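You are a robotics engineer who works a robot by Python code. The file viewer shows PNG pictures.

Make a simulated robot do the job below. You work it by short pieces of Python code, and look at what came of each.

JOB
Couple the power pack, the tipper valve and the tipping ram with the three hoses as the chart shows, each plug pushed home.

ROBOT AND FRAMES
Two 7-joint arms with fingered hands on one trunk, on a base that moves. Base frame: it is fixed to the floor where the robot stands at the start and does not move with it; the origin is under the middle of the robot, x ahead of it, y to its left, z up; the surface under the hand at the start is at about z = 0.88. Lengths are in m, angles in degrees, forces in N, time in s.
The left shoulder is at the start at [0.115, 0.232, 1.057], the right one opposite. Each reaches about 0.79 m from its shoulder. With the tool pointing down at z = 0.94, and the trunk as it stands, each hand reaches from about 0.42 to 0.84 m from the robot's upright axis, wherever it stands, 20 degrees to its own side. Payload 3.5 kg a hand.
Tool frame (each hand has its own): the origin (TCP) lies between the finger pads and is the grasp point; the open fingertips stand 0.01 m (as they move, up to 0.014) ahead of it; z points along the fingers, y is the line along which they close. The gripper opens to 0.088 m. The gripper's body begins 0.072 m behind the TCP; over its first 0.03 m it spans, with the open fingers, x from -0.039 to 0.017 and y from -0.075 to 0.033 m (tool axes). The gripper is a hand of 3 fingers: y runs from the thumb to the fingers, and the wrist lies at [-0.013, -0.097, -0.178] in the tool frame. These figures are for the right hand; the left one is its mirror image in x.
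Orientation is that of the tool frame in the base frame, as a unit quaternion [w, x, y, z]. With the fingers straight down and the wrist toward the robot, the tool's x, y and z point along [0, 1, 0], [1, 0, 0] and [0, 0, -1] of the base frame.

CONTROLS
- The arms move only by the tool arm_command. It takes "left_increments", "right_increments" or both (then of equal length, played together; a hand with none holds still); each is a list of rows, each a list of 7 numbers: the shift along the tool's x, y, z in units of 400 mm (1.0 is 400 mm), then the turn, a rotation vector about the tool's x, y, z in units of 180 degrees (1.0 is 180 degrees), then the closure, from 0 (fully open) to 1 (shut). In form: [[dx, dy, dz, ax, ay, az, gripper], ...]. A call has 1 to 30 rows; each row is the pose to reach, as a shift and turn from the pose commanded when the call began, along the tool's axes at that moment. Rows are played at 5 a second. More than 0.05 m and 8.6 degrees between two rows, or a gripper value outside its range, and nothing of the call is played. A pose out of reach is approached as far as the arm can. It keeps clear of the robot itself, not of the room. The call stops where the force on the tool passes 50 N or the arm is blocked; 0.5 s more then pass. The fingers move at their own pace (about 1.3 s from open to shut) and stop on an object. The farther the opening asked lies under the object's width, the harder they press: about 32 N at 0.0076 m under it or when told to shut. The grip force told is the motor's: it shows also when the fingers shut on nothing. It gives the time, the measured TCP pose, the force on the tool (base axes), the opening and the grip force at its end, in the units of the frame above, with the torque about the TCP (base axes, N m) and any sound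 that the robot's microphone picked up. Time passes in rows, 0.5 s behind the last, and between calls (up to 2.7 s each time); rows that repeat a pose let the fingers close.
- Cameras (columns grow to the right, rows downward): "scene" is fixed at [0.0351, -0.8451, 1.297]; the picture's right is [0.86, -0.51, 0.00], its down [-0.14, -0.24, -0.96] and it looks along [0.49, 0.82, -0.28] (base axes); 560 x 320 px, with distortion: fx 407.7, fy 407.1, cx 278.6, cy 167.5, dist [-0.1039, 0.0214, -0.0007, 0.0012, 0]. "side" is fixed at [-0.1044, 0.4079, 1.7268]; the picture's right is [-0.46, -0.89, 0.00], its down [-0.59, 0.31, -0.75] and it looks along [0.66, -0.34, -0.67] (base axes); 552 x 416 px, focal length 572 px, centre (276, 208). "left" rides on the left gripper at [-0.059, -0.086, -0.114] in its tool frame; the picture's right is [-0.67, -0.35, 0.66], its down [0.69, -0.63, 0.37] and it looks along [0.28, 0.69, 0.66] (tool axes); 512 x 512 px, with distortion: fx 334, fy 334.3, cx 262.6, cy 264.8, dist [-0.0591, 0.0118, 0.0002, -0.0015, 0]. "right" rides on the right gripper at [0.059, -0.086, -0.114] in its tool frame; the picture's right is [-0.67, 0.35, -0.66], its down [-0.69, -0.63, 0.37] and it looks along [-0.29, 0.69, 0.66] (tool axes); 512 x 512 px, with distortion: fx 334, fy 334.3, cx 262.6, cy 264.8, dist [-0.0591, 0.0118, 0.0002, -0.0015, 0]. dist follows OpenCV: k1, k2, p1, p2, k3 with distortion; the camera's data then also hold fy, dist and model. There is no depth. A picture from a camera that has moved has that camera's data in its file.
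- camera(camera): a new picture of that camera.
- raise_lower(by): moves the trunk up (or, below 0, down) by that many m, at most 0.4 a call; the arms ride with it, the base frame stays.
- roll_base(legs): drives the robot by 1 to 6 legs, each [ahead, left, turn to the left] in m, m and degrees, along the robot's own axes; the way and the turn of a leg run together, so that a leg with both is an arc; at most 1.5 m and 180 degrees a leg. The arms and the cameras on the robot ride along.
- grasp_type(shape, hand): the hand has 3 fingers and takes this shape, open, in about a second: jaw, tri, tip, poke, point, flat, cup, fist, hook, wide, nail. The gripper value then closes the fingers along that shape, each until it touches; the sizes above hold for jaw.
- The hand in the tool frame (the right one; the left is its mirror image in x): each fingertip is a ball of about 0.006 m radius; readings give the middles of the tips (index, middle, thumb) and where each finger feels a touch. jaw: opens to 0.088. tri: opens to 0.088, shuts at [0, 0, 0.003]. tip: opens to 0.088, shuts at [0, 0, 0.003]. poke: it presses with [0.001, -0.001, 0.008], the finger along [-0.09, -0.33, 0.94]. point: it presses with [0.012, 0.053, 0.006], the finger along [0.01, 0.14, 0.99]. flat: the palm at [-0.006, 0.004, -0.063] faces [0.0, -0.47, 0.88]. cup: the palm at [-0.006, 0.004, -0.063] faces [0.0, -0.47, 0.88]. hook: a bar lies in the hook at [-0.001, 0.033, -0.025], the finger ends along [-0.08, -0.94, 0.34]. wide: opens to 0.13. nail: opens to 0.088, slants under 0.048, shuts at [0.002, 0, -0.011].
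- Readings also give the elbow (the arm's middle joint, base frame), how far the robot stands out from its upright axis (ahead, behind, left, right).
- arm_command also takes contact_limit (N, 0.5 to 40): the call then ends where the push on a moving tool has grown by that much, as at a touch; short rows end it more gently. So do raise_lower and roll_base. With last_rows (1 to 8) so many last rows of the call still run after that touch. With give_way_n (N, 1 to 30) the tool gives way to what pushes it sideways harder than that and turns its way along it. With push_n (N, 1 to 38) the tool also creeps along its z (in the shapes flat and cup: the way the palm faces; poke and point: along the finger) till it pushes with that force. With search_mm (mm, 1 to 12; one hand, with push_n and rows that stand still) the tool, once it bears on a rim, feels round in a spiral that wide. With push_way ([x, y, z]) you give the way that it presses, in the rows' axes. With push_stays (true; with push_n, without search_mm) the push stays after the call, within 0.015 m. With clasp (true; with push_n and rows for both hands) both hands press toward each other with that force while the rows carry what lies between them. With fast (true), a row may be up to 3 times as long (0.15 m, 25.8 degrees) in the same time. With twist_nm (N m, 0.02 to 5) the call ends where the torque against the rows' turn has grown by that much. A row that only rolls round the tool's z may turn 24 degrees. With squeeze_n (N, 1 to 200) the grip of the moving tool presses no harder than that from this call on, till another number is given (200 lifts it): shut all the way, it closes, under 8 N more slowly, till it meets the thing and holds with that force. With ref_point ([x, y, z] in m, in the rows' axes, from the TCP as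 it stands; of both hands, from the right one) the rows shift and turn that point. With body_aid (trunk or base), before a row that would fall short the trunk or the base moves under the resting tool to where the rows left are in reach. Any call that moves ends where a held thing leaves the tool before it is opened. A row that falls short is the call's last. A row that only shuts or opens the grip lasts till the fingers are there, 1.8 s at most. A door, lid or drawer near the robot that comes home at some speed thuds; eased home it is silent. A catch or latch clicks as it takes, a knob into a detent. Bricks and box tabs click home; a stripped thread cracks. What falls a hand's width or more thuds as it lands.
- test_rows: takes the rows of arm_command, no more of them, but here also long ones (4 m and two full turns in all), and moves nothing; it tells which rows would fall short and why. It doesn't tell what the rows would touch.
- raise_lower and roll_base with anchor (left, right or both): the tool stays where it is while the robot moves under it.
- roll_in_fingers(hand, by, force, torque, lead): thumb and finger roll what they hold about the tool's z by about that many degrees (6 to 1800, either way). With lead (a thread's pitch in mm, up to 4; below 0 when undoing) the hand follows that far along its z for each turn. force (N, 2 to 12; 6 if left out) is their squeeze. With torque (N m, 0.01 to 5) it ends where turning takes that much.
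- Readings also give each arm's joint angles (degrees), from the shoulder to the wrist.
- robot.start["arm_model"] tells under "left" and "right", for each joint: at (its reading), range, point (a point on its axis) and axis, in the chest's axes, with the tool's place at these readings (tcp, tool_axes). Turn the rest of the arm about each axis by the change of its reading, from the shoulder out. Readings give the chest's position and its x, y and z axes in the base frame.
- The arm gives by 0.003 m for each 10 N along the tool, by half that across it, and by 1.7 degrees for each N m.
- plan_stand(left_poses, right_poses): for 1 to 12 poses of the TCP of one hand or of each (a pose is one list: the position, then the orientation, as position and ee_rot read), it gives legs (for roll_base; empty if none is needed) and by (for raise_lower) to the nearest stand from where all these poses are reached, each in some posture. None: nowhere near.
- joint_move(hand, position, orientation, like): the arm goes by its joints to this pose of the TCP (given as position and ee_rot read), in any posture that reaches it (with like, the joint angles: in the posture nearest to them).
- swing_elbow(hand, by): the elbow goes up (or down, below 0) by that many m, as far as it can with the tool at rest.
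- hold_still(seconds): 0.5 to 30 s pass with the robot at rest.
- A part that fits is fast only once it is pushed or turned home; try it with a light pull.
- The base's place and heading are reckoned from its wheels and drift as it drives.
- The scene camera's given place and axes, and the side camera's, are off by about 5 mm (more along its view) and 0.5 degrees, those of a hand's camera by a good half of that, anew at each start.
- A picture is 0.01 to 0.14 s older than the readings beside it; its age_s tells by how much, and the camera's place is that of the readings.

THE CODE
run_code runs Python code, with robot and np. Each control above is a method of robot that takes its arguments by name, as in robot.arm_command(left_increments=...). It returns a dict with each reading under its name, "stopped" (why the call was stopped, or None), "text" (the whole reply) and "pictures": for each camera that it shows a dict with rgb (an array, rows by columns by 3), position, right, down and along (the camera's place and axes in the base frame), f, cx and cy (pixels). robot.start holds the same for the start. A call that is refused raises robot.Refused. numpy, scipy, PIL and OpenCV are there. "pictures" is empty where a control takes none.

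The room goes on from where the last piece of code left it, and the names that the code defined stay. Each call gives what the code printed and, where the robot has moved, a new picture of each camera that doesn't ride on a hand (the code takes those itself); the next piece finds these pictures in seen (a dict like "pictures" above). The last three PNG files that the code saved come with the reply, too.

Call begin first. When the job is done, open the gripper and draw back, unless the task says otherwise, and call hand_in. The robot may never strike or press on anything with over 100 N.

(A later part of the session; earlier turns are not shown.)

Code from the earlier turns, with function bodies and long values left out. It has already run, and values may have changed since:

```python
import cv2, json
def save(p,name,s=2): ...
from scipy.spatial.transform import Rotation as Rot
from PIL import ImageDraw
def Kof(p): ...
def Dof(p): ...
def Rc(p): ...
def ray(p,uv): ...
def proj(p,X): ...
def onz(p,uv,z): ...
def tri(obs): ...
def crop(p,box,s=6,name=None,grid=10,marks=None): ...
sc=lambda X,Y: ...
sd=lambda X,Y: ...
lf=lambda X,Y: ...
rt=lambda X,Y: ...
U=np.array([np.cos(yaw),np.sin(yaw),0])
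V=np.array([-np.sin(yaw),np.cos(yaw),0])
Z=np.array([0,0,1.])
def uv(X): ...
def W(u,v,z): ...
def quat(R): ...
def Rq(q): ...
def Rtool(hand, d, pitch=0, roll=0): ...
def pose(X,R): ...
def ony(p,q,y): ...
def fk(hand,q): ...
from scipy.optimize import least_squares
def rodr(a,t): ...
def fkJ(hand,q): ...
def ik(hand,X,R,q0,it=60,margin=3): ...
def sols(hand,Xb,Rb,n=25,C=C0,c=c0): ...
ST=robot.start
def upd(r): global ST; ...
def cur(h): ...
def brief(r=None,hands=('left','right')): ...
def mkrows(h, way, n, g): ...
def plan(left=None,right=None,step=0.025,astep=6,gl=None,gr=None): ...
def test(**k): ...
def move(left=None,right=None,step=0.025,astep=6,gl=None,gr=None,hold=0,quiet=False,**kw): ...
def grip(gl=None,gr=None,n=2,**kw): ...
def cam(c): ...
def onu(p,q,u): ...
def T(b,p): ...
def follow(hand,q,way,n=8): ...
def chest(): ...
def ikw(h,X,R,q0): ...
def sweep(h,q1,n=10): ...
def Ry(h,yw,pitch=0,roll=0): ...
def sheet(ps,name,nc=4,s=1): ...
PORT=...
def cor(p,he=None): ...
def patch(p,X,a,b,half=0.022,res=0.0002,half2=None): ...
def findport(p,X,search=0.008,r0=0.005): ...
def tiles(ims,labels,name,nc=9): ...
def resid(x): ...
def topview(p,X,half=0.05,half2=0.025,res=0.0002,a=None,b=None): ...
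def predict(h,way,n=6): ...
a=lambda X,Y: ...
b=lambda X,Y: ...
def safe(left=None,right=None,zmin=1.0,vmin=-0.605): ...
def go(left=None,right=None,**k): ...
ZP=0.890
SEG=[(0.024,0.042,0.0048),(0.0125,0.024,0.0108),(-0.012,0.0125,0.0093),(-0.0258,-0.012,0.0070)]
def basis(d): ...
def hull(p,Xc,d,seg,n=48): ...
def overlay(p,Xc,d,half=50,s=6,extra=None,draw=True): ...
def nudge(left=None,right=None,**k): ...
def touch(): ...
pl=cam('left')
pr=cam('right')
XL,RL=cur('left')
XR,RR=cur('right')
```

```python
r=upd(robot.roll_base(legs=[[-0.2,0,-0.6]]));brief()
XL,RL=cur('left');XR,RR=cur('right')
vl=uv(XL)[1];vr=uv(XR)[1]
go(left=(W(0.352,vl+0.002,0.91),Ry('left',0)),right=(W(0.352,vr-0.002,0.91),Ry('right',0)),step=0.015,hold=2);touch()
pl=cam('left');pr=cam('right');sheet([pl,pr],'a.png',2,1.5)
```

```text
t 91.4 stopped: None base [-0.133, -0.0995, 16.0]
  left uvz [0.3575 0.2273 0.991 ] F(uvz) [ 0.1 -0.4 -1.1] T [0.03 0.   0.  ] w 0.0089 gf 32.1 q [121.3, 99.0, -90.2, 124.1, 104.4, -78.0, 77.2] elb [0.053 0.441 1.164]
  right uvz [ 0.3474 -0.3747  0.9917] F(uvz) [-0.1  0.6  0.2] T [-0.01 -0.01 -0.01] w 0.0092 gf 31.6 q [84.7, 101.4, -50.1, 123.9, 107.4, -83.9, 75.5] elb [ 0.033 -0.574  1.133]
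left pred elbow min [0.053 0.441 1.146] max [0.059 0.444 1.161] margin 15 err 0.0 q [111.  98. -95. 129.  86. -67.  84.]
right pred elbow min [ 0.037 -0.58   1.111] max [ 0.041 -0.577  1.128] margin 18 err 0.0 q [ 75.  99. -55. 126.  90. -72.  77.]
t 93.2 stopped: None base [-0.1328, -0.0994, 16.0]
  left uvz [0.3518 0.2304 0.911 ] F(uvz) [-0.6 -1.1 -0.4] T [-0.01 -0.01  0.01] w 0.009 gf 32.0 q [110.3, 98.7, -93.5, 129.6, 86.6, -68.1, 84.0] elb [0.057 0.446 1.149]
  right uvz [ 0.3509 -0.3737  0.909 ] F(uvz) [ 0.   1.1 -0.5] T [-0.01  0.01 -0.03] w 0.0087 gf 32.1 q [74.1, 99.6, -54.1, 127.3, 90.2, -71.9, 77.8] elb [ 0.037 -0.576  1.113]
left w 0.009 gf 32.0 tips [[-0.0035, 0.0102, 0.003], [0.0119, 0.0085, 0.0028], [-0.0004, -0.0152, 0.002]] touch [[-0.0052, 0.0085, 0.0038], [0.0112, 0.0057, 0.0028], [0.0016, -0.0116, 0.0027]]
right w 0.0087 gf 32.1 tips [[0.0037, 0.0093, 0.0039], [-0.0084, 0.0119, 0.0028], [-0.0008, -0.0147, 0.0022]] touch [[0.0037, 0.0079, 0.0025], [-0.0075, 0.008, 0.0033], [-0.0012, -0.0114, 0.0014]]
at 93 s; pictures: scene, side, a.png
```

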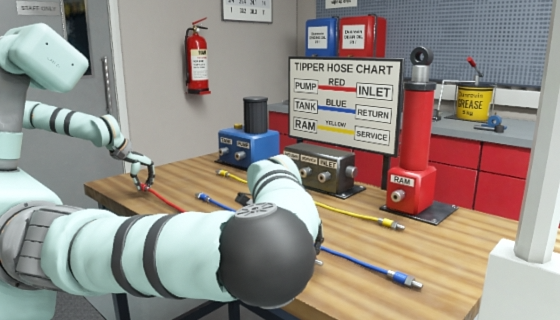

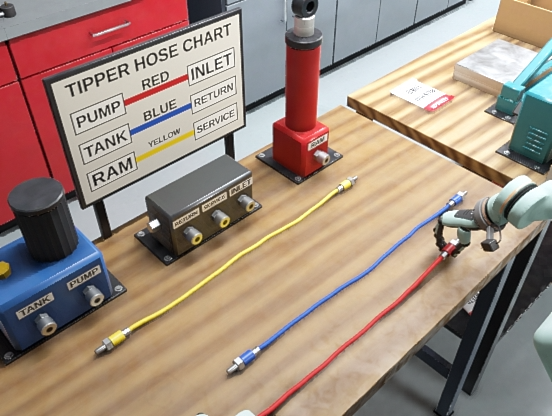

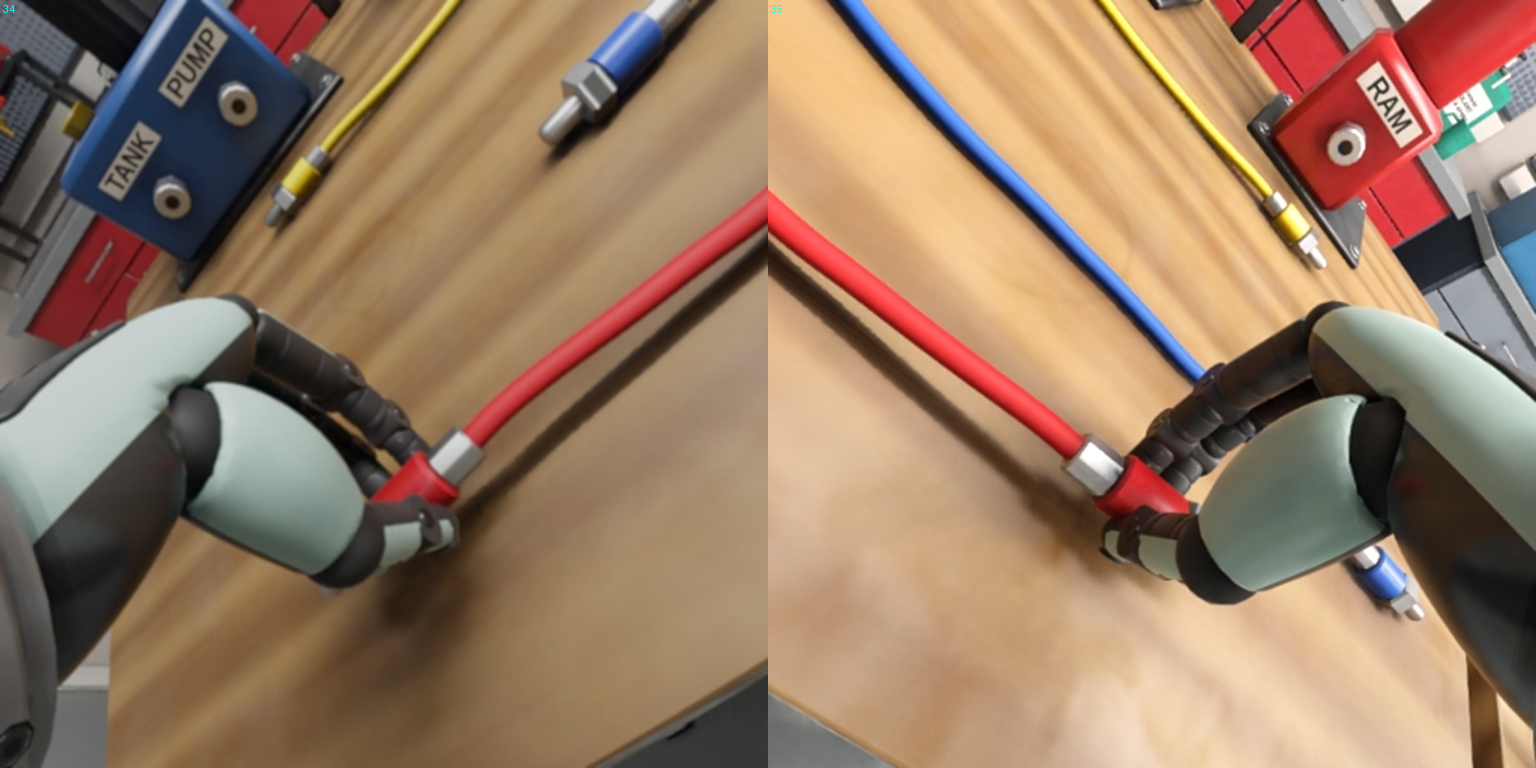

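```python
XL,RL=cur('left');XR,RR=cur('right')
XL[2]=0.8925;XR[2]=0.8925
move(left=(XL,RL),right=(XR,RR),step=0.003,contact_limit=3)
grip(gl=0.6,gr=0.6,n=3);touch()
for sq in [10,16,22]:
    grip(gl=1,gr=1,n=4,squeeze_n=sq);print('sq',sq);touch()
    upd(robot.hold_still(seconds=5));touch()
pl=cam('left');pr=cam('right');sheet([pl,pr],'a.png',2,1.5);brief()
```

```text
t 95.0 stopped: None base [-0.1328, -0.0994, 16.0]
  left uvz [0.3513 0.2285 0.893 ] F(uvz) [ 0.7 -0.1  0.3] T [-0.01 -0.04  0.02] w 0.009 gf 31.7 q [107.7, 97.7, -94.2, 130.0, 82.2, -66.2, 86.1] elb [0.06  0.448 1.142]
  right uvz [ 0.3504 -0.3773  0.8935] F(uvz) [ 0.3  1.  -0.6] T [ 0.05  0.03 -0.03] w 0.0088 gf 31.8 q [71.9, 99.3, -54.9, 127.3, 86.8, -69.6, 78.1] elb [ 0.039 -0.58   1.108]
left w 0.0347 gf 0.0 tips [[-0.0046, 0.0236, 0.0028], [0.01, 0.0231, 0.0023], [-0.0004, -0.0241, 0.0032]] touch None
right w 0.0364 gf 0.0 tips [[0.0044, 0.0241, 0.0029], [-0.0088, 0.024, 0.0033], [-0.0001, -0.0246, 0.0022]] touch None
sq 10
left w 0.0133 gf 9.9 tips [[-0.0051, 0.0124, 0.0044], [0.0086, 0.0115, 0.0024], [0.0001, -0.0152, 0.0019]] touch [[-0.0054, 0.009, 0.004], [0.0097, 0.0079, 0.0033], [-0.0002, -0.0103, 0.0028]]
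right w 0.0154 gf 9.8 tips [[0.0053, 0.0123, 0.0031], [-0.0093, 0.0103, 0.0043], [0.0002, -0.0158, 0.0018]] touch [[0.0061, 0.008, 0.0036], [-0.0095, 0.007, 0.0044], [0.0, -0.0123, 0.0015]]
left w 0.0132 gf 9.4 tips [[-0.0051, 0.0124, 0.0044], [0.0086, 0.0115, 0.0024], [0.0001, -0.0152, 0.0019]] touch [[-0.0049, 0.0089, 0.0041], [0.0086, 0.008, 0.0033], [0.0005, -0.0096, 0.0035]]
right w 0.0158 gf 10.1 tips [[0.0054, 0.0114, 0.0019], [-0.0088, 0.0099, 0.0029], [0.0003, -0.016, 0.0026]] touch [[0.0048, 0.0071, 0.0032], [-0.009, 0.0071, 0.003], [0.0006, -0.0114, 0.0016]]
sq 16
left w 0.0124 gf 15.7 tips [[-0.0039, 0.0115, 0.0035], [0.0087, 0.0111, 0.0033], [-0.0014, -0.0147, 0.0024]] touch [[-0.0044, 0.0088, 0.0032], [0.0092, 0.009, 0.0031], [-0.001, -0.0115, 0.003]]
right w 0.0136 gf 16.0 tips [[0.0041, 0.0112, 0.0025], [-0.0098, 0.0107, 0.0029], [0.0014, -0.0153, 0.0018]] touch [[0.0045, 0.008, 0.0033], [-0.01, 0.0056, 0.0029], [-0.0004, -0.0125, 0.0019]]
left w 0.0127 gf 16.1 tips [[-0.0039, 0.0115, 0.0035], [0.0096, 0.0113, 0.003], [0.0005, -0.0138, 0.0027]] touch [[-0.0043, 0.0088, 0.0023], [0.0081, 0.0069, 0.0034], [-0.0003, -0.0114, 0.0027]]
right w 0.0126 gf 16.1 tips [[0.0041, 0.0112, 0.0025], [-0.0098, 0.0107, 0.0029], [0.0009, -0.0148, 0.0018]] touch [[0.0033, 0.0081, 0.0035], [-0.0104, 0.0073, 0.0028], [-0.0009, -0.0117, 0.0018]]
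sq 22
left w 0.0109 gf 22.3 tips [[-0.0008, 0.0107, 0.0028], [0.0097, 0.0102, 0.0026], [0.0005, -0.0138, 0.0027]] touch [[-0.0013, 0.0095, 0.0031], [0.0099, 0.0067, 0.0021], [0.0002, -0.0107, 0.002]]
right w 0.0119 gf 22.3 tips [[0.0059, 0.0102, 0.0029], [-0.0069, 0.0108, 0.0032], [-0.0006, -0.0149, 0.0023]] touch [[0.0052, 0.0069, 0.0033], [-0.0067, 0.0082, 0.0031], [-0.0014, -0.0125, 0.0018]]
left w 0.0099 gf 22.6 tips [[-0.0068, 0.0112, 0.0029], [0.0094, 0.0121, 0.004], [0.0005, -0.014, 0.0019]] touch [[-0.0061, 0.0077, 0.0025], [0.0099, 0.0086, 0.0041], [0.0014, -0.0105, 0.0023]]
right w 0.0114 gf 22.1 tips [[0.0056, 0.0112, 0.0039], [-0.0101, 0.01, 0.0036], [0.0002, -0.0148, 0.0016]] touch [[0.0045, 0.009, 0.0037], [-0.0099, 0.0073, 0.0028], [0.0005, -0.0129, 0.0017]]
t 115.7 stopped: None base [-0.1328, -0.0994, 16.0]
  left uvz [0.3524 0.2299 0.8937] F(uvz) [-1.  -1.4  0.3] T [-0.04  0.    0.03] w 0.0099 gf 22.6 q [107.6, 97.7, -94.2, 129.9, 82.0, -66.1, 86.0] elb [0.06  0.448 1.142]
  right uvz [ 0.3504 -0.3769  0.8938] F(uvz) [-0.9  1.  -0.4] T [-0.    0.02  0.03] w 0.0114 gf 22.1 q [71.9, 99.3, -54.9, 127.3, 86.9, -69.6, 78.1] elb [ 0.039 -0.58   1.108]
at 116 s; pictures: scene, side, a.png
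```

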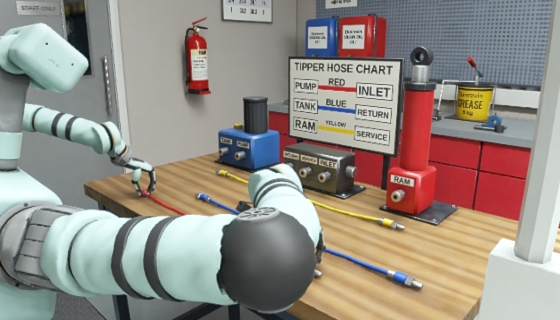

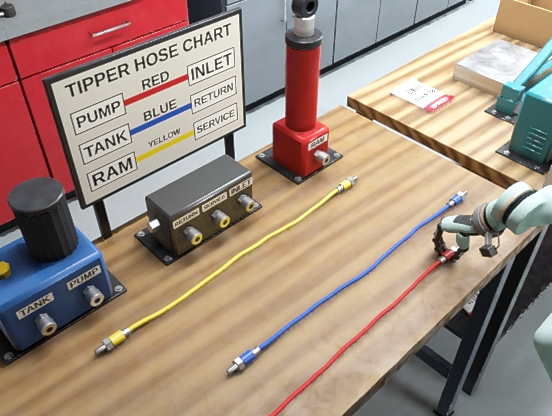

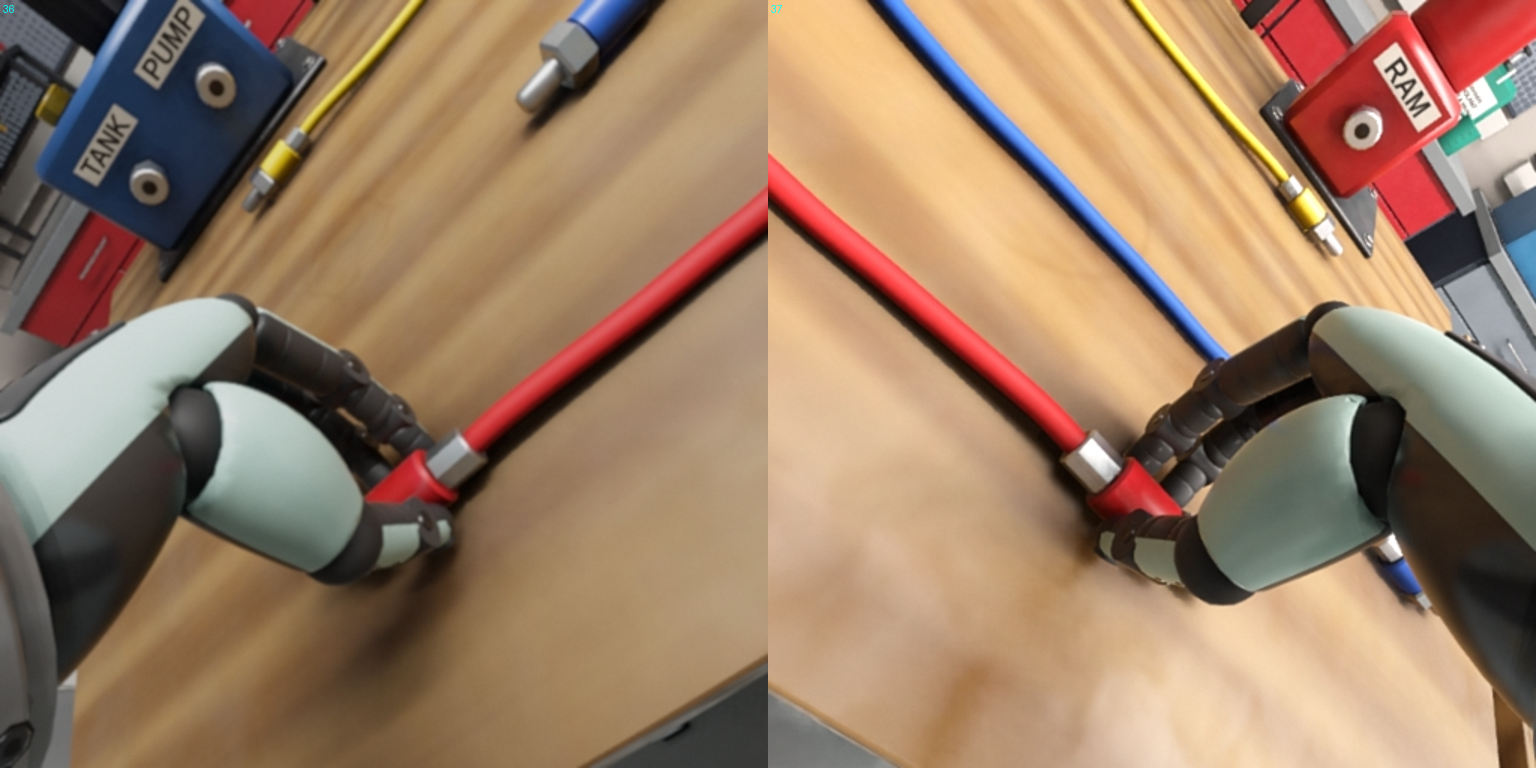

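```python
def redstat(p):
    a=p['rgb'].astype(float);m=(a[...,0]>1.9*a[...,1])&(a[...,0]>70)
    sub=m[230:300,300:380] if p['cam']=='left' else m[230:300,140:220]
    y,x=np.nonzero(sub);return round(x.mean(),1),round(y.mean(),1)
grip(gl=1,gr=1,n=2,squeeze_n=16)
nudge(left=(0,0,0.01),right=(0,0,0.01),step=0.005,quiet=True)
for sq in [16,20,26,200]:
    grip(gl=1,gr=1,n=2,squeeze_n=sq);print('sq',sq)
    for i in range(5):
        upd(robot.hold_still(seconds=0.7))
        print('  ',redstat(cam('left')),redstat(cam('right')),[t[0] for t in ST['left_fingertips']],[t[0] for t in ST['right_fingertips']])
grip(gl=1,gr=1,n=2,squeeze_n=16);
```

```text
sq 16
   (np.float64(45.5), np.float64(31.8)) (np.float64(33.9), np.float64(36.7)) [-0.0073, 0.0088, -0.001] [0.0038, -0.0098, -0.0009]
   (np.float64(45.5), np.float64(31.8)) (np.float64(33.9), np.float64(36.6)) [-0.0073, 0.0088, -0.001] [0.0038, -0.0098, -0.0009]
   (np.float64(45.7), np.float64(32.0)) (np.float64(32.6), np.float64(39.6)) [-0.0073, 0.0088, -0.001] [0.0038, -0.0082, -0.0009]
   (np.float64(45.7), np.float64(31.9)) (np.float64(32.7), np.float64(39.7)) [-0.0073, 0.0088, -0.001] [0.0038, -0.0082, -0.0009]
   (np.float64(45.7), np.float64(31.8)) (np.float64(33.4), np.float64(37.9)) [-0.0073, 0.0088, -0.001] [0.0038, -0.01, -0.0009]
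sq 20
   (np.float64(36.7), np.float64(26.6)) (np.float64(33.6), np.float64(35.8)) [-0.0006, 0.0104, -0.0018] [0.0053, -0.01, 0.0005]
   (np.float64(41.2), np.float64(30.0)) (np.float64(33.8), np.float64(35.6)) [-0.0004, 0.0099, 0.0007] [0.0053, -0.01, 0.0005]
   (np.float64(44.4), np.float64(35.0)) (np.float64(33.7), np.float64(35.6)) [-0.0005, 0.0092, 0.0017] [0.0053, -0.01, 0.0005]
   (np.float64(44.4), np.float64(35.1)) (np.float64(33.7), np.float64(35.7)) [-0.0005, 0.0092, 0.0017] [0.0053, -0.01, 0.0005]
   (np.float64(44.4), np.float64(35.2)) (np.float64(33.8), np.float64(35.7)) [-0.0005, 0.0092, 0.0017] [0.0053, -0.01, 0.0005]
sq 26
   (np.float64(46.8), np.float64(40.1)) (np.float64(26.6), np.float64(50.1)) [-0.0079, 0.0101, 0.0011] [0.0081, -0.0039, -0.0016]
   (np.float64(45.2), np.float64(36.6)) (np.float64(43.0), np.float64(25.5)) [-0.0046, 0.009, 0.0005] [0.0038, -0.008, 0.0058]
   (np.float64(46.9), np.float64(42.0)) (np.float64(39.1), np.float64(27.8)) [-0.0071, 0.0081, 0.0013] [0.0067, -0.01, 0.0038]
   (np.float64(47.1), np.float64(35.0)) (np.float64(34.0), np.float64(36.1)) [-0.008, 0.0088, -0.0004] [0.0055, -0.0098, -0.0012]
   (np.float64(47.5), np.float64(34.2)) (np.float64(36.0), np.float64(34.3)) [-0.008, 0.0088, -0.0004] [0.0021, -0.0098, -0.0006]
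sq 200
   (np.float64(44.5), np.float64(28.6)) (np.float64(34.0), np.float64(38.7)) [-0.0058, 0.0083, -0.0023] [0.0043, -0.0123, -0.0023]
   (np.float64(45.0), np.float64(29.0)) (np.float64(31.3), np.float64(43.6)) [-0.0058, 0.0083, -0.0023] [0.0043, -0.0072, -0.0023]
   (np.float64(45.0), np.float64(30.3)) (np.float64(34.1), np.float64(36.8)) [-0.0058, 0.0117, -0.0007] [0.0035, -0.0088, -0.0006]
   (np.float64(45.0), np.float64(30.3)) (np.float64(34.3), np.float64(36.7)) [-0.0058, 0.0117, -0.0007] [0.0035, -0.0088, -0.0006]
   (np.float64(45.6), np.float64(32.4)) (np.float64(34.2), np.float64(35.8)) [-0.0058, 0.011, -0.0004] [0.0035, -0.0079, -0.0006]
at 136 s; pictures: scene, side
```

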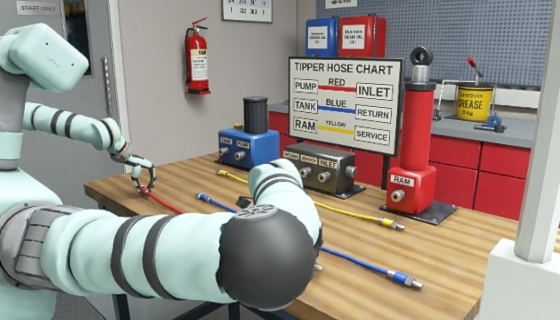

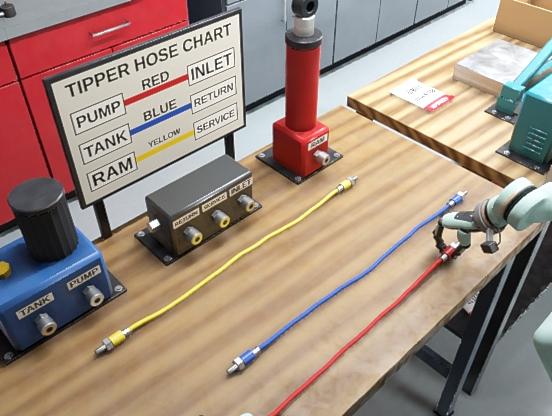

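```python
def redstat(p):
    a=p['rgb'].astype(float);m=(a[...,0]>1.9*a[...,1])&(a[...,0]>70)
    sub=m[230:300,300:380] if p['cam']=='left' else m[230:300,140:220]
    y,x=np.nonzero(sub);return round(float(x.mean()),1),round(float(y.mean()),1)
XL,RL=cur('left');XR,RR=cur('right');XL[2]=0.892;XR[2]=0.892
move(left=(XL,RL),right=(XR,RR),step=0.003,contact_limit=3)
grip(gl=0.6,gr=0.6,n=3);grip(gl=1,gr=1,n=4,squeeze_n=8)
nudge(left=(0,0,0.01),right=(0,0,0.01),step=0.005,quiet=True)
for sq in [8,11,14]:
    grip(gl=1,gr=1,n=2,squeeze_n=sq);print('sq',sq)
    for i in range(5):
        upd(robot.hold_still(seconds=1.0))
        print('  ',redstat(cam('left')),redstat(cam('right')),[t[0] for t in ST['left_fingertips']],[t[0] for t in ST['right_fingertips']])
touch()
pl=cam('left');pr=cam('right');sheet([pl,pr],'a.png',2,1.5)
```

```text
t 138.0 stopped: stopped in row 4 (right hand): the force on the tool changed by as much as was asked; the commanded pose now lies on the row's line, as far along as the tool got base [-0.1328, -0.0994, 16.0]
  left uvz [0.3521 0.2288 0.8926] F(uvz) [-0.  -1.2 -1. ] T [-0.03 -0.01  0.03] w 0.0118 gf 15.8 q [107.3, 97.8, -93.8, 130.0, 82.2, -66.3, 86.0] elb [0.062 0.448 1.14 ]
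  right uvz [ 0.3504 -0.3756  0.8949] F(uvz) [ 0.4  1.7 -0.8] T [ 0.05  0.02 -0.01] w 0.0132 gf 15.0 q [71.8, 99.3, -54.7, 127.5, 86.9, -69.7, 78.1] elb [ 0.04  -0.581  1.11 ]
sq 8
   (46.7, 32.4) (33.0, 38.1) [-0.0044, 0.0082, -0.0012] [0.0049, -0.0088, -0.0006]
   (46.9, 33.1) (33.0, 38.1) [-0.0044, 0.0082, -0.0012] [0.0049, -0.0088, -0.0006]
   (47.0, 33.1) (33.0, 38.0) [-0.0044, 0.0082, -0.0012] [0.0049, -0.0088, -0.0006]
   (47.0, 33.1) (33.0, 38.0) [-0.0044, 0.0082, -0.0012] [0.0049, -0.0088, -0.0006]
   (47.0, 33.1) (33.0, 38.0) [-0.0044, 0.0082, -0.0012] [0.0049, -0.0088, -0.0006]
sq 11
   (47.0, 34.8) (31.8, 40.6) [-0.0045, 0.0082, -0.0001] [0.0063, -0.009, -0.0006]
   (46.5, 33.2) (32.1, 39.7) [-0.0041, 0.0082, -0.0004] [0.0063, -0.0086, -0.0006]
   (46.4, 32.4) (32.1, 39.6) [-0.0041, 0.0082, -0.0004] [0.0063, -0.0086, -0.0006]
   (46.6, 33.2) (32.1, 39.6) [-0.0041, 0.0082, -0.0004] [0.0063, -0.0086, -0.0006]
   (46.6, 33.3) (32.1, 39.6) [-0.0041, 0.0082, -0.0004] [0.0063, -0.0086, -0.0006]
sq 14
   (47.3, 36.0) (31.6, 40.1) [-0.0058, 0.0082, -0.0005] [0.0076, -0.0086, 0.001]
   (46.7, 31.9) (31.6, 40.3) [-0.005, 0.0082, -0.0007] [0.0076, -0.0086, 0.001]
   (46.8, 32.7) (31.6, 40.2) [-0.005, 0.0082, -0.0007] [0.0076, -0.0086, 0.001]
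   (46.7, 32.7) (31.5, 40.2) [-0.005, 0.0082, -0.0007] [0.0076, -0.0086, 0.001]
   (47.0, 33.4) (32.1, 39.3) [-0.005, 0.0082, -0.0007] [0.0042, -0.0086, 0.0002]
left w 0.0104 gf 13.9 tips [[-0.005, 0.0123, 0.0037], [0.0082, 0.0127, 0.0036], [-0.0007, -0.0138, 0.0033]] touch [[-0.0058, 0.0094, 0.0035], [0.0084, 0.0082, 0.0029], [-0.0007, -0.01, 0.0037]]
right w 0.0101 gf 14.0 tips [[0.0042, 0.01, 0.0044], [-0.0086, 0.0111, 0.0023], [0.0002, -0.0159, 0.0035]] touch [[0.0037, 0.0072, 0.004], [-0.0079, 0.0069, 0.0029], [0.0001, -0.012, 0.0032]]
at 159 s; pictures: scene, side, a.png
```

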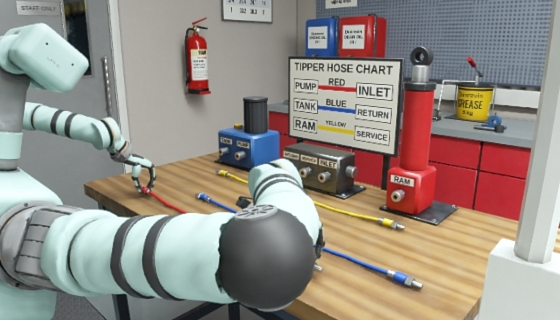

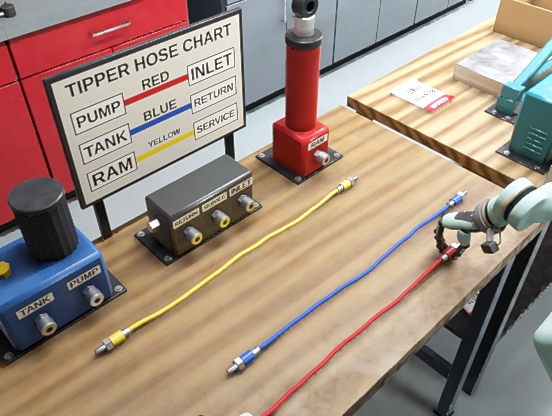

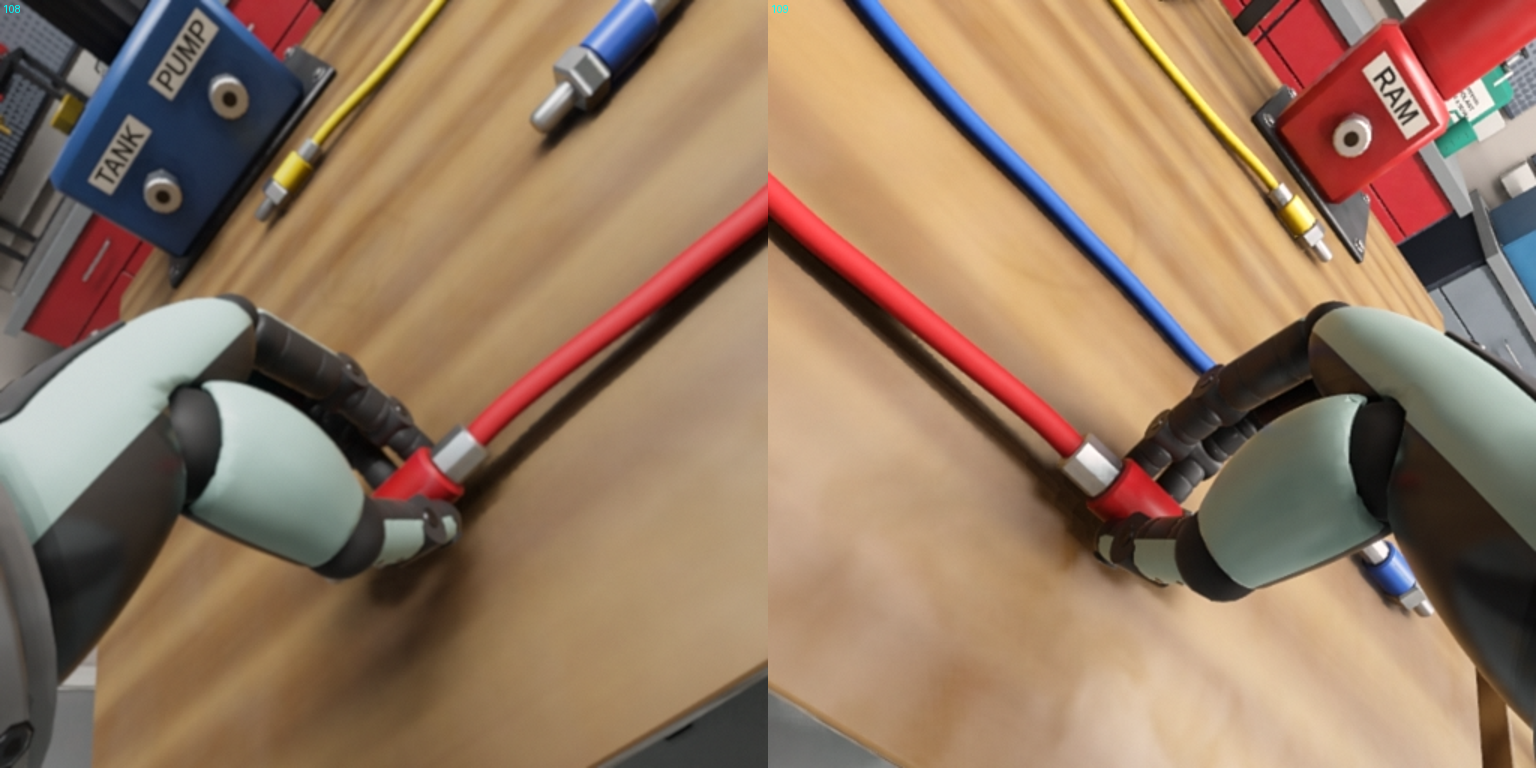

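```python
XL,RL=cur('left');XR,RR=cur('right');XL[2]=0.8925;XR[2]=0.8925
move(left=(XL,RL),right=(XR,RR),step=0.003,contact_limit=3)
grip(gl=0.55,gr=0.55,n=3)
nudge(left=(0,0,0.09),right=(0,0,0.09),step=0.012)
pl=cam('left');pr=cam('right');sheet([pl,pr],'a.png',2,1.5)
r=upd(robot.roll_base(legs=[[0.2,0,0]]));brief()
```

```text
t 160.6 stopped: None base [-0.1328, -0.0994, 16.0]
  left uvz [0.3512 0.2295 0.8929] F(uvz) [0.4 1.4 1.7] T [-0.01  0.    0.01] w 0.0104 gf 13.8 q [106.9, 97.8, -93.3, 129.8, 82.3, -66.3, 85.8] elb [0.061 0.447 1.141]
  right uvz [ 0.3502 -0.3762  0.8931] F(uvz) [ 0.7 -1.4  0.3] T [ 0.01 -0.04  0.01] w 0.0101 gf 13.8 q [71.5, 99.3, -54.5, 127.5, 86.8, -69.7, 78.2] elb [ 0.037 -0.578  1.109]
t 164.3 stopped: None base [-0.1328, -0.0994, 16.0]
  left uvz [0.3535 0.229  0.982 ] F(uvz) [0.  0.7 0.2] T [-0.03  0.01 -0.02] w 0.0397 gf 0.1 q [116.5, 99.8, -86.2, 126.0, 102.9, -78.6, 79.5] elb [0.047 0.444 1.157]
  right uvz [ 0.3517 -0.3767  0.984 ] F(uvz) [-0.4  0.   0.5] T [ 0.01 -0.01 -0.01] w 0.0388 gf 0.1 q [81.8, 101.0, -48.5, 123.1, 106.3, -82.3, 73.4] elb [ 0.031 -0.574  1.13 ]
t 166.4 stopped: None base [0.0642, -0.0442, 16.2]
  left uvz [0.5582 0.2302 0.9801] F(uvz) [0.  1.2 0.5] T [-0.01 -0.01  0.  ] w 0.0397 gf 0.1 q [116.5, 99.7, -86.2, 126.0, 102.9, -78.6, 79.5] elb [0.253 0.442 1.16 ]
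  right uvz [ 0.5576 -0.3764  0.9818] F(uvz) [-0.4  0.  -1.1] T [-0.01 -0.01 -0.03] w 0.0388 gf 0.0 q [81.8, 100.9, -48.6, 123.2, 106.2, -82.3, 73.6] elb [ 0.243 -0.575  1.128]
at 166 s; pictures: scene, side, a.png
```

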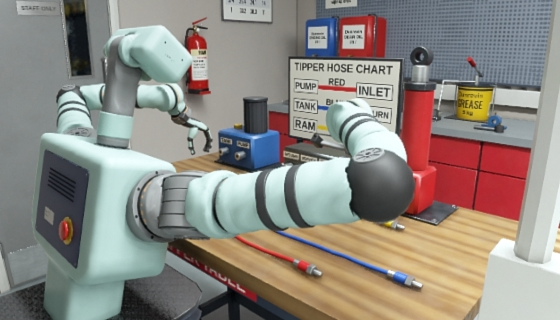

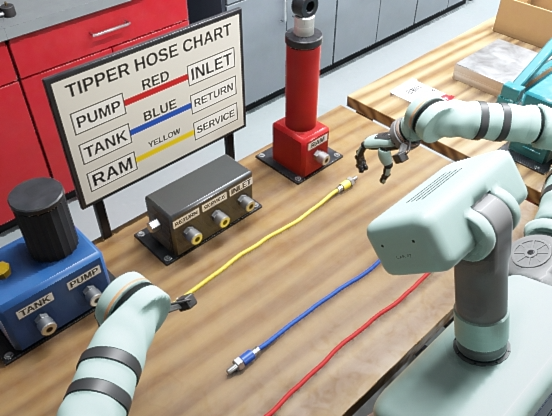

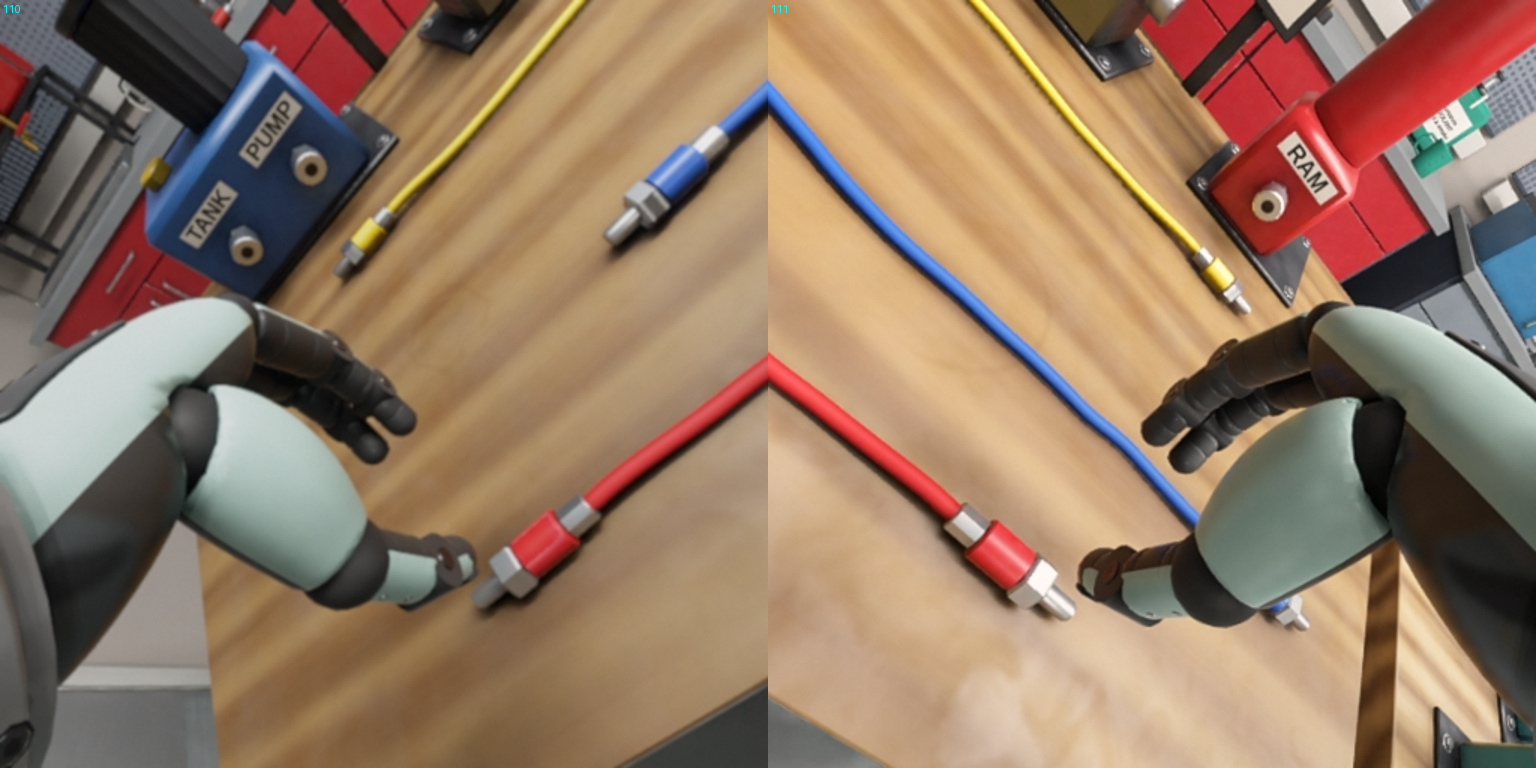

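```python
PORT0={k:v.copy() for k,v in PORT.items()}
def dets(pics,search=0.012,ks=None):
    out=[]
    for p in pics:
        for k in (ks or PORT):
            d=findport(cor(p),PORT[k],search)
            if d and d['score']>0.7 and d['rms']<0.0003 and 0.0045<d['r']<0.006: d['p']=p;d['k']=k;out.append(d)
    return out
def se2(x,X):
    c=W(0.69,0,0);return Rot.from_rotvec([0,0,x[2]]).apply(X-c)+c+x[0]*U+x[1]*V
def reloc(pics,search=0.012):
    global PAX
    D=dets(pics,search)
    def res(x):
        out=[]
        for d in D:
            p=cor(d['p']);o,r=ray(p,d['px']);e=se2(x,PORT0[d['k']])-o;e=e-(e@r)*r;out+=list(Rc(p).T[:2]@e/0.0005)
        return np.r_[out,x/[0.01,0.01,0.01]]
    f=least_squares(res,np.zeros(3),loss='soft_l1',x_scale=0.001)
    print('shift',f.x[:2],'deg',np.degrees(f.x[2]),[(d['p']['id'],d['k'][:3],round(float(np.hypot(*f.fun[2*i:2*i+2])*0.5),1)) for i,d in enumerate(D)])
    for k in PORT: PORT[k]=se2(f.x,PORT0[k])
    PAX=Rot.from_rotvec([0,0,f.x[2]-np.radians(0.3)]).apply(U)
    print({k:uv(v) for k,v in PORT.items()})
pics=[cam('left'),cam('right')]
go(left=(W(0.58,-0.02,0.97),Ry('left',10)),right=(W(0.58,-0.43,0.96),Ry('right',0)),hold=2);pics+=[cam('left'),cam('right')]
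go(left=(W(0.61,0.24,0.96),Ry('left',0)),right=(W(0.61,-0.42,0.96),Ry('right',0)),hold=2);pics+=[cam('left'),cam('right')]
reloc(pics)
pl,pr=pics[-2:]
tiles([topview(pl,W(0.637,0.21,ZP)),topview(pr,W(0.64,-0.397,ZP)),topview(pics[0],W(0.637,0.21,ZP)),topview(pics[3],W(0.64,-0.397,ZP))],['yL','yR','yL','yR'],'c.png',2)
```

```text
left pred elbow min [0.286 0.286 1.162] max [0.416 0.427 1.181] margin 18 err 0.0 q [123.  56. -86. 113.  99. -85. 105.]
right pred elbow min [ 0.232 -0.582  1.125] max [ 0.243 -0.579  1.126] margin 23 err 0.0003 q [ 76. 103. -51. 115. 103. -72.  60.]
t 169.8 stopped: None base [0.064, -0.0443, 16.2]
  left uvz [ 0.5804 -0.021   0.9719] F(uvz) [-1.   0.3  0.1] T [-0.   -0.01  0.  ] w 0.0397 gf 0.1 q [123.6, 56.0, -86.3, 113.9, 99.8, -85.9, 105.8] elb [0.412 0.285 1.184]
  right uvz [ 0.5785 -0.4285  0.9628] F(uvz) [-1.6  0.2  0.3] T [0.02 0.01 0.  ] w 0.0388 gf 0.0 q [75.6, 103.7, -49.9, 115.3, 104.2, -72.1, 60.1] elb [ 0.227 -0.581  1.127]
left pred elbow min [0.287 0.319 1.148] max [0.399 0.43  1.176] margin 25 err 0.0 q [110.  93. -85. 114.  98. -72.  72.]
right pred elbow min [ 0.238 -0.582  1.107] max [ 0.266 -0.576  1.121] margin 30 err 0.0002 q [ 78.  95. -50. 109. 102. -77.  62.]
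t 173.6 stopped: None base [0.064, -0.0443, 16.2]
  left uvz [0.6106 0.239  0.9591] F(uvz) [-0.6  0.7 -0.4] T [ 0.   -0.02  0.  ] w 0.0397 gf 0.1 q [112.1, 93.4, -87.2, 115.0, 98.7, -72.2, 72.6] elb [0.288 0.429 1.148]
  right uvz [ 0.6111 -0.4221  0.9585] F(uvz) [ 0.3 -0.7  0.2] T [-0.02 -0.01  0.  ] w 0.0388 gf 0.0 q [77.9, 96.4, -49.9, 109.6, 102.2, -76.5, 61.2] elb [ 0.26  -0.575  1.109]
shift [0.002  0.0006] deg 0.19260958139721415 [(112, 'PUM', 1.4), (113, 'RAM', 0.8), (114, 'PUM', 0.3), (114, 'SER', 0.2), (114, 'INL', 0.3), (115, 'RAM', 0.7), (116, 'PUM', 0.3), (117, 'RAM', 0.9)]
{'TANK': array([0.695 , 0.2957, 0.9405]), 'PUMP': array([0.6947, 0.2057, 0.941 ]), 'RETURN': array([ 0.6934, -0.0146,  0.9424]), 'SERVICE': array([ 0.6939, -0.0844,  0.942 ]), 'INLET': array([ 0.6941, -0.1545,  0.9419]), 'RAM': array([ 0.6936, -0.3843,  0.9418])}
at 174 s; pictures: scene, side, c.png
```

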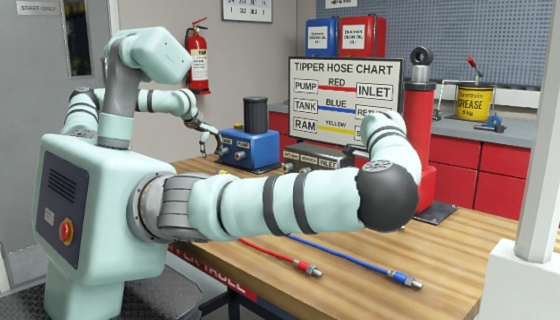

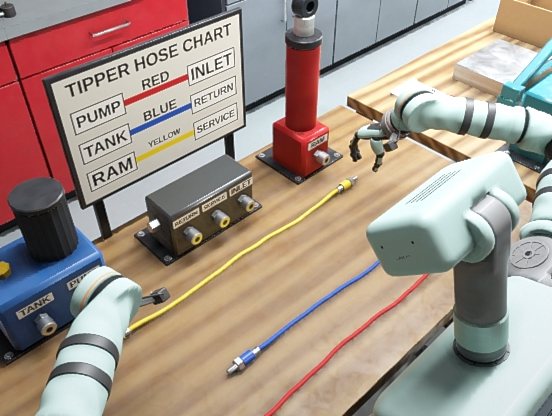

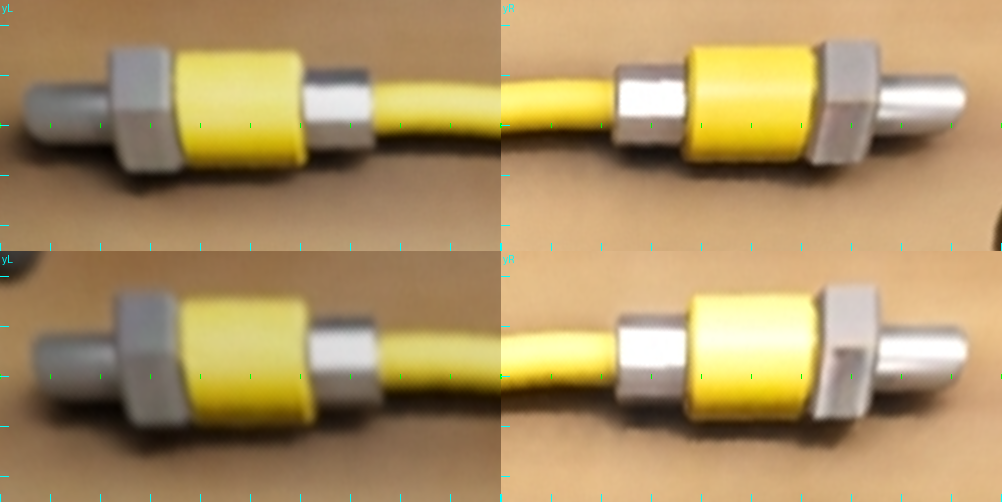

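```python
gL=W(0.640-0.003,0.2115-0.002,0);gR=W(0.644-0.0035,-0.397+0.002,0)
RL=Ry('left',0,0,-5);RR=Ry('right',0,0,-5)
go(left=(gL+W(-0.012,0,0.925),RL),right=(gR+W(-0.012,0,0.925),RR),gl=0.61,gr=0.61,step=0.01,hold=2)
r=move(left=[(gL+W(0,0,0.912),RL),(gL+W(0,0,0.905),RL)],right=[(gR+W(0,0,0.912),RR),(gR+W(0,0,0.905),RR)],step=0.003,contact_limit=3);touch()
pl=cam('left');pr=cam('right');sheet([pl,pr],'a.png',2,1.5)
tiles([overlay(pl,W(0.640,0.2115,ZP),V,70,5,pl['X']),overlay(pr,W(0.644,-0.397,ZP),-V,70,5,pr['X'])],['L','R'],'c.png',2)
```

```text
left pred elbow min [0.292 0.422 1.137] max [0.311 0.429 1.147] margin 27 err 0.0003 q [107.  88. -89. 117.  83. -66.  83.]
right pred elbow min [ 0.268 -0.576  1.087] max [ 0.282 -0.573  1.103] margin 32 err 0.0003 q [ 74.  91. -51. 112.  88. -71.  68.]
t 175.1 stopped: None base [0.064, -0.0443, 16.2]
  left uvz [0.624  0.2082 0.9275] F(uvz) [-0.4  0.1 -0.2] T [-0.01  0.03  0.  ] w 0.0336 gf 0.1 q [107.5, 89.1, -87.7, 118.6, 83.5, -67.2, 83.8] elb [0.306 0.424 1.139]
  right uvz [ 0.6263 -0.3932  0.9257] F(uvz) [-0.1  0.7 -0.1] T [-0.02  0.03 -0.01] w 0.0348 gf 0.2 q [74.1, 92.2, -50.8, 113.1, 88.3, -70.1, 68.1] elb [ 0.275 -0.574  1.093]
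t 177.4 stopped: None base [0.064, -0.0443, 16.2]
  left uvz [0.6359 0.2111 0.9028] F(uvz) [-0.5 -0.7  0.1] T [-0.02  0.02  0.01] w 0.0336 gf 0.1 q [104.4, 86.5, -88.3, 115.6, 79.9, -64.7, 83.5] elb [0.32  0.42  1.127]
  right uvz [ 0.6415 -0.3963  0.9046] F(uvz) [0.1 0.3 0.2] T [ 0.01 -0.01 -0.04] w 0.0348 gf 0.2 q [72.6, 89.0, -51.8, 110.2, 84.3, -68.7, 67.9] elb [ 0.291 -0.569  1.078]
left w 0.0336 gf 0.1 tips [[-0.0041, 0.023, 0.0041], [0.0091, 0.0232, 0.0041], [0.0007, -0.0233, 0.0029]] touch None
right w 0.0348 gf 0.2 tips [[0.005, 0.0229, 0.0021], [-0.0091, 0.0228, 0.003], [0.0003, -0.0242, 0.0038]] touch None
at 177 s; pictures: scene, side, a.png, c.png
```

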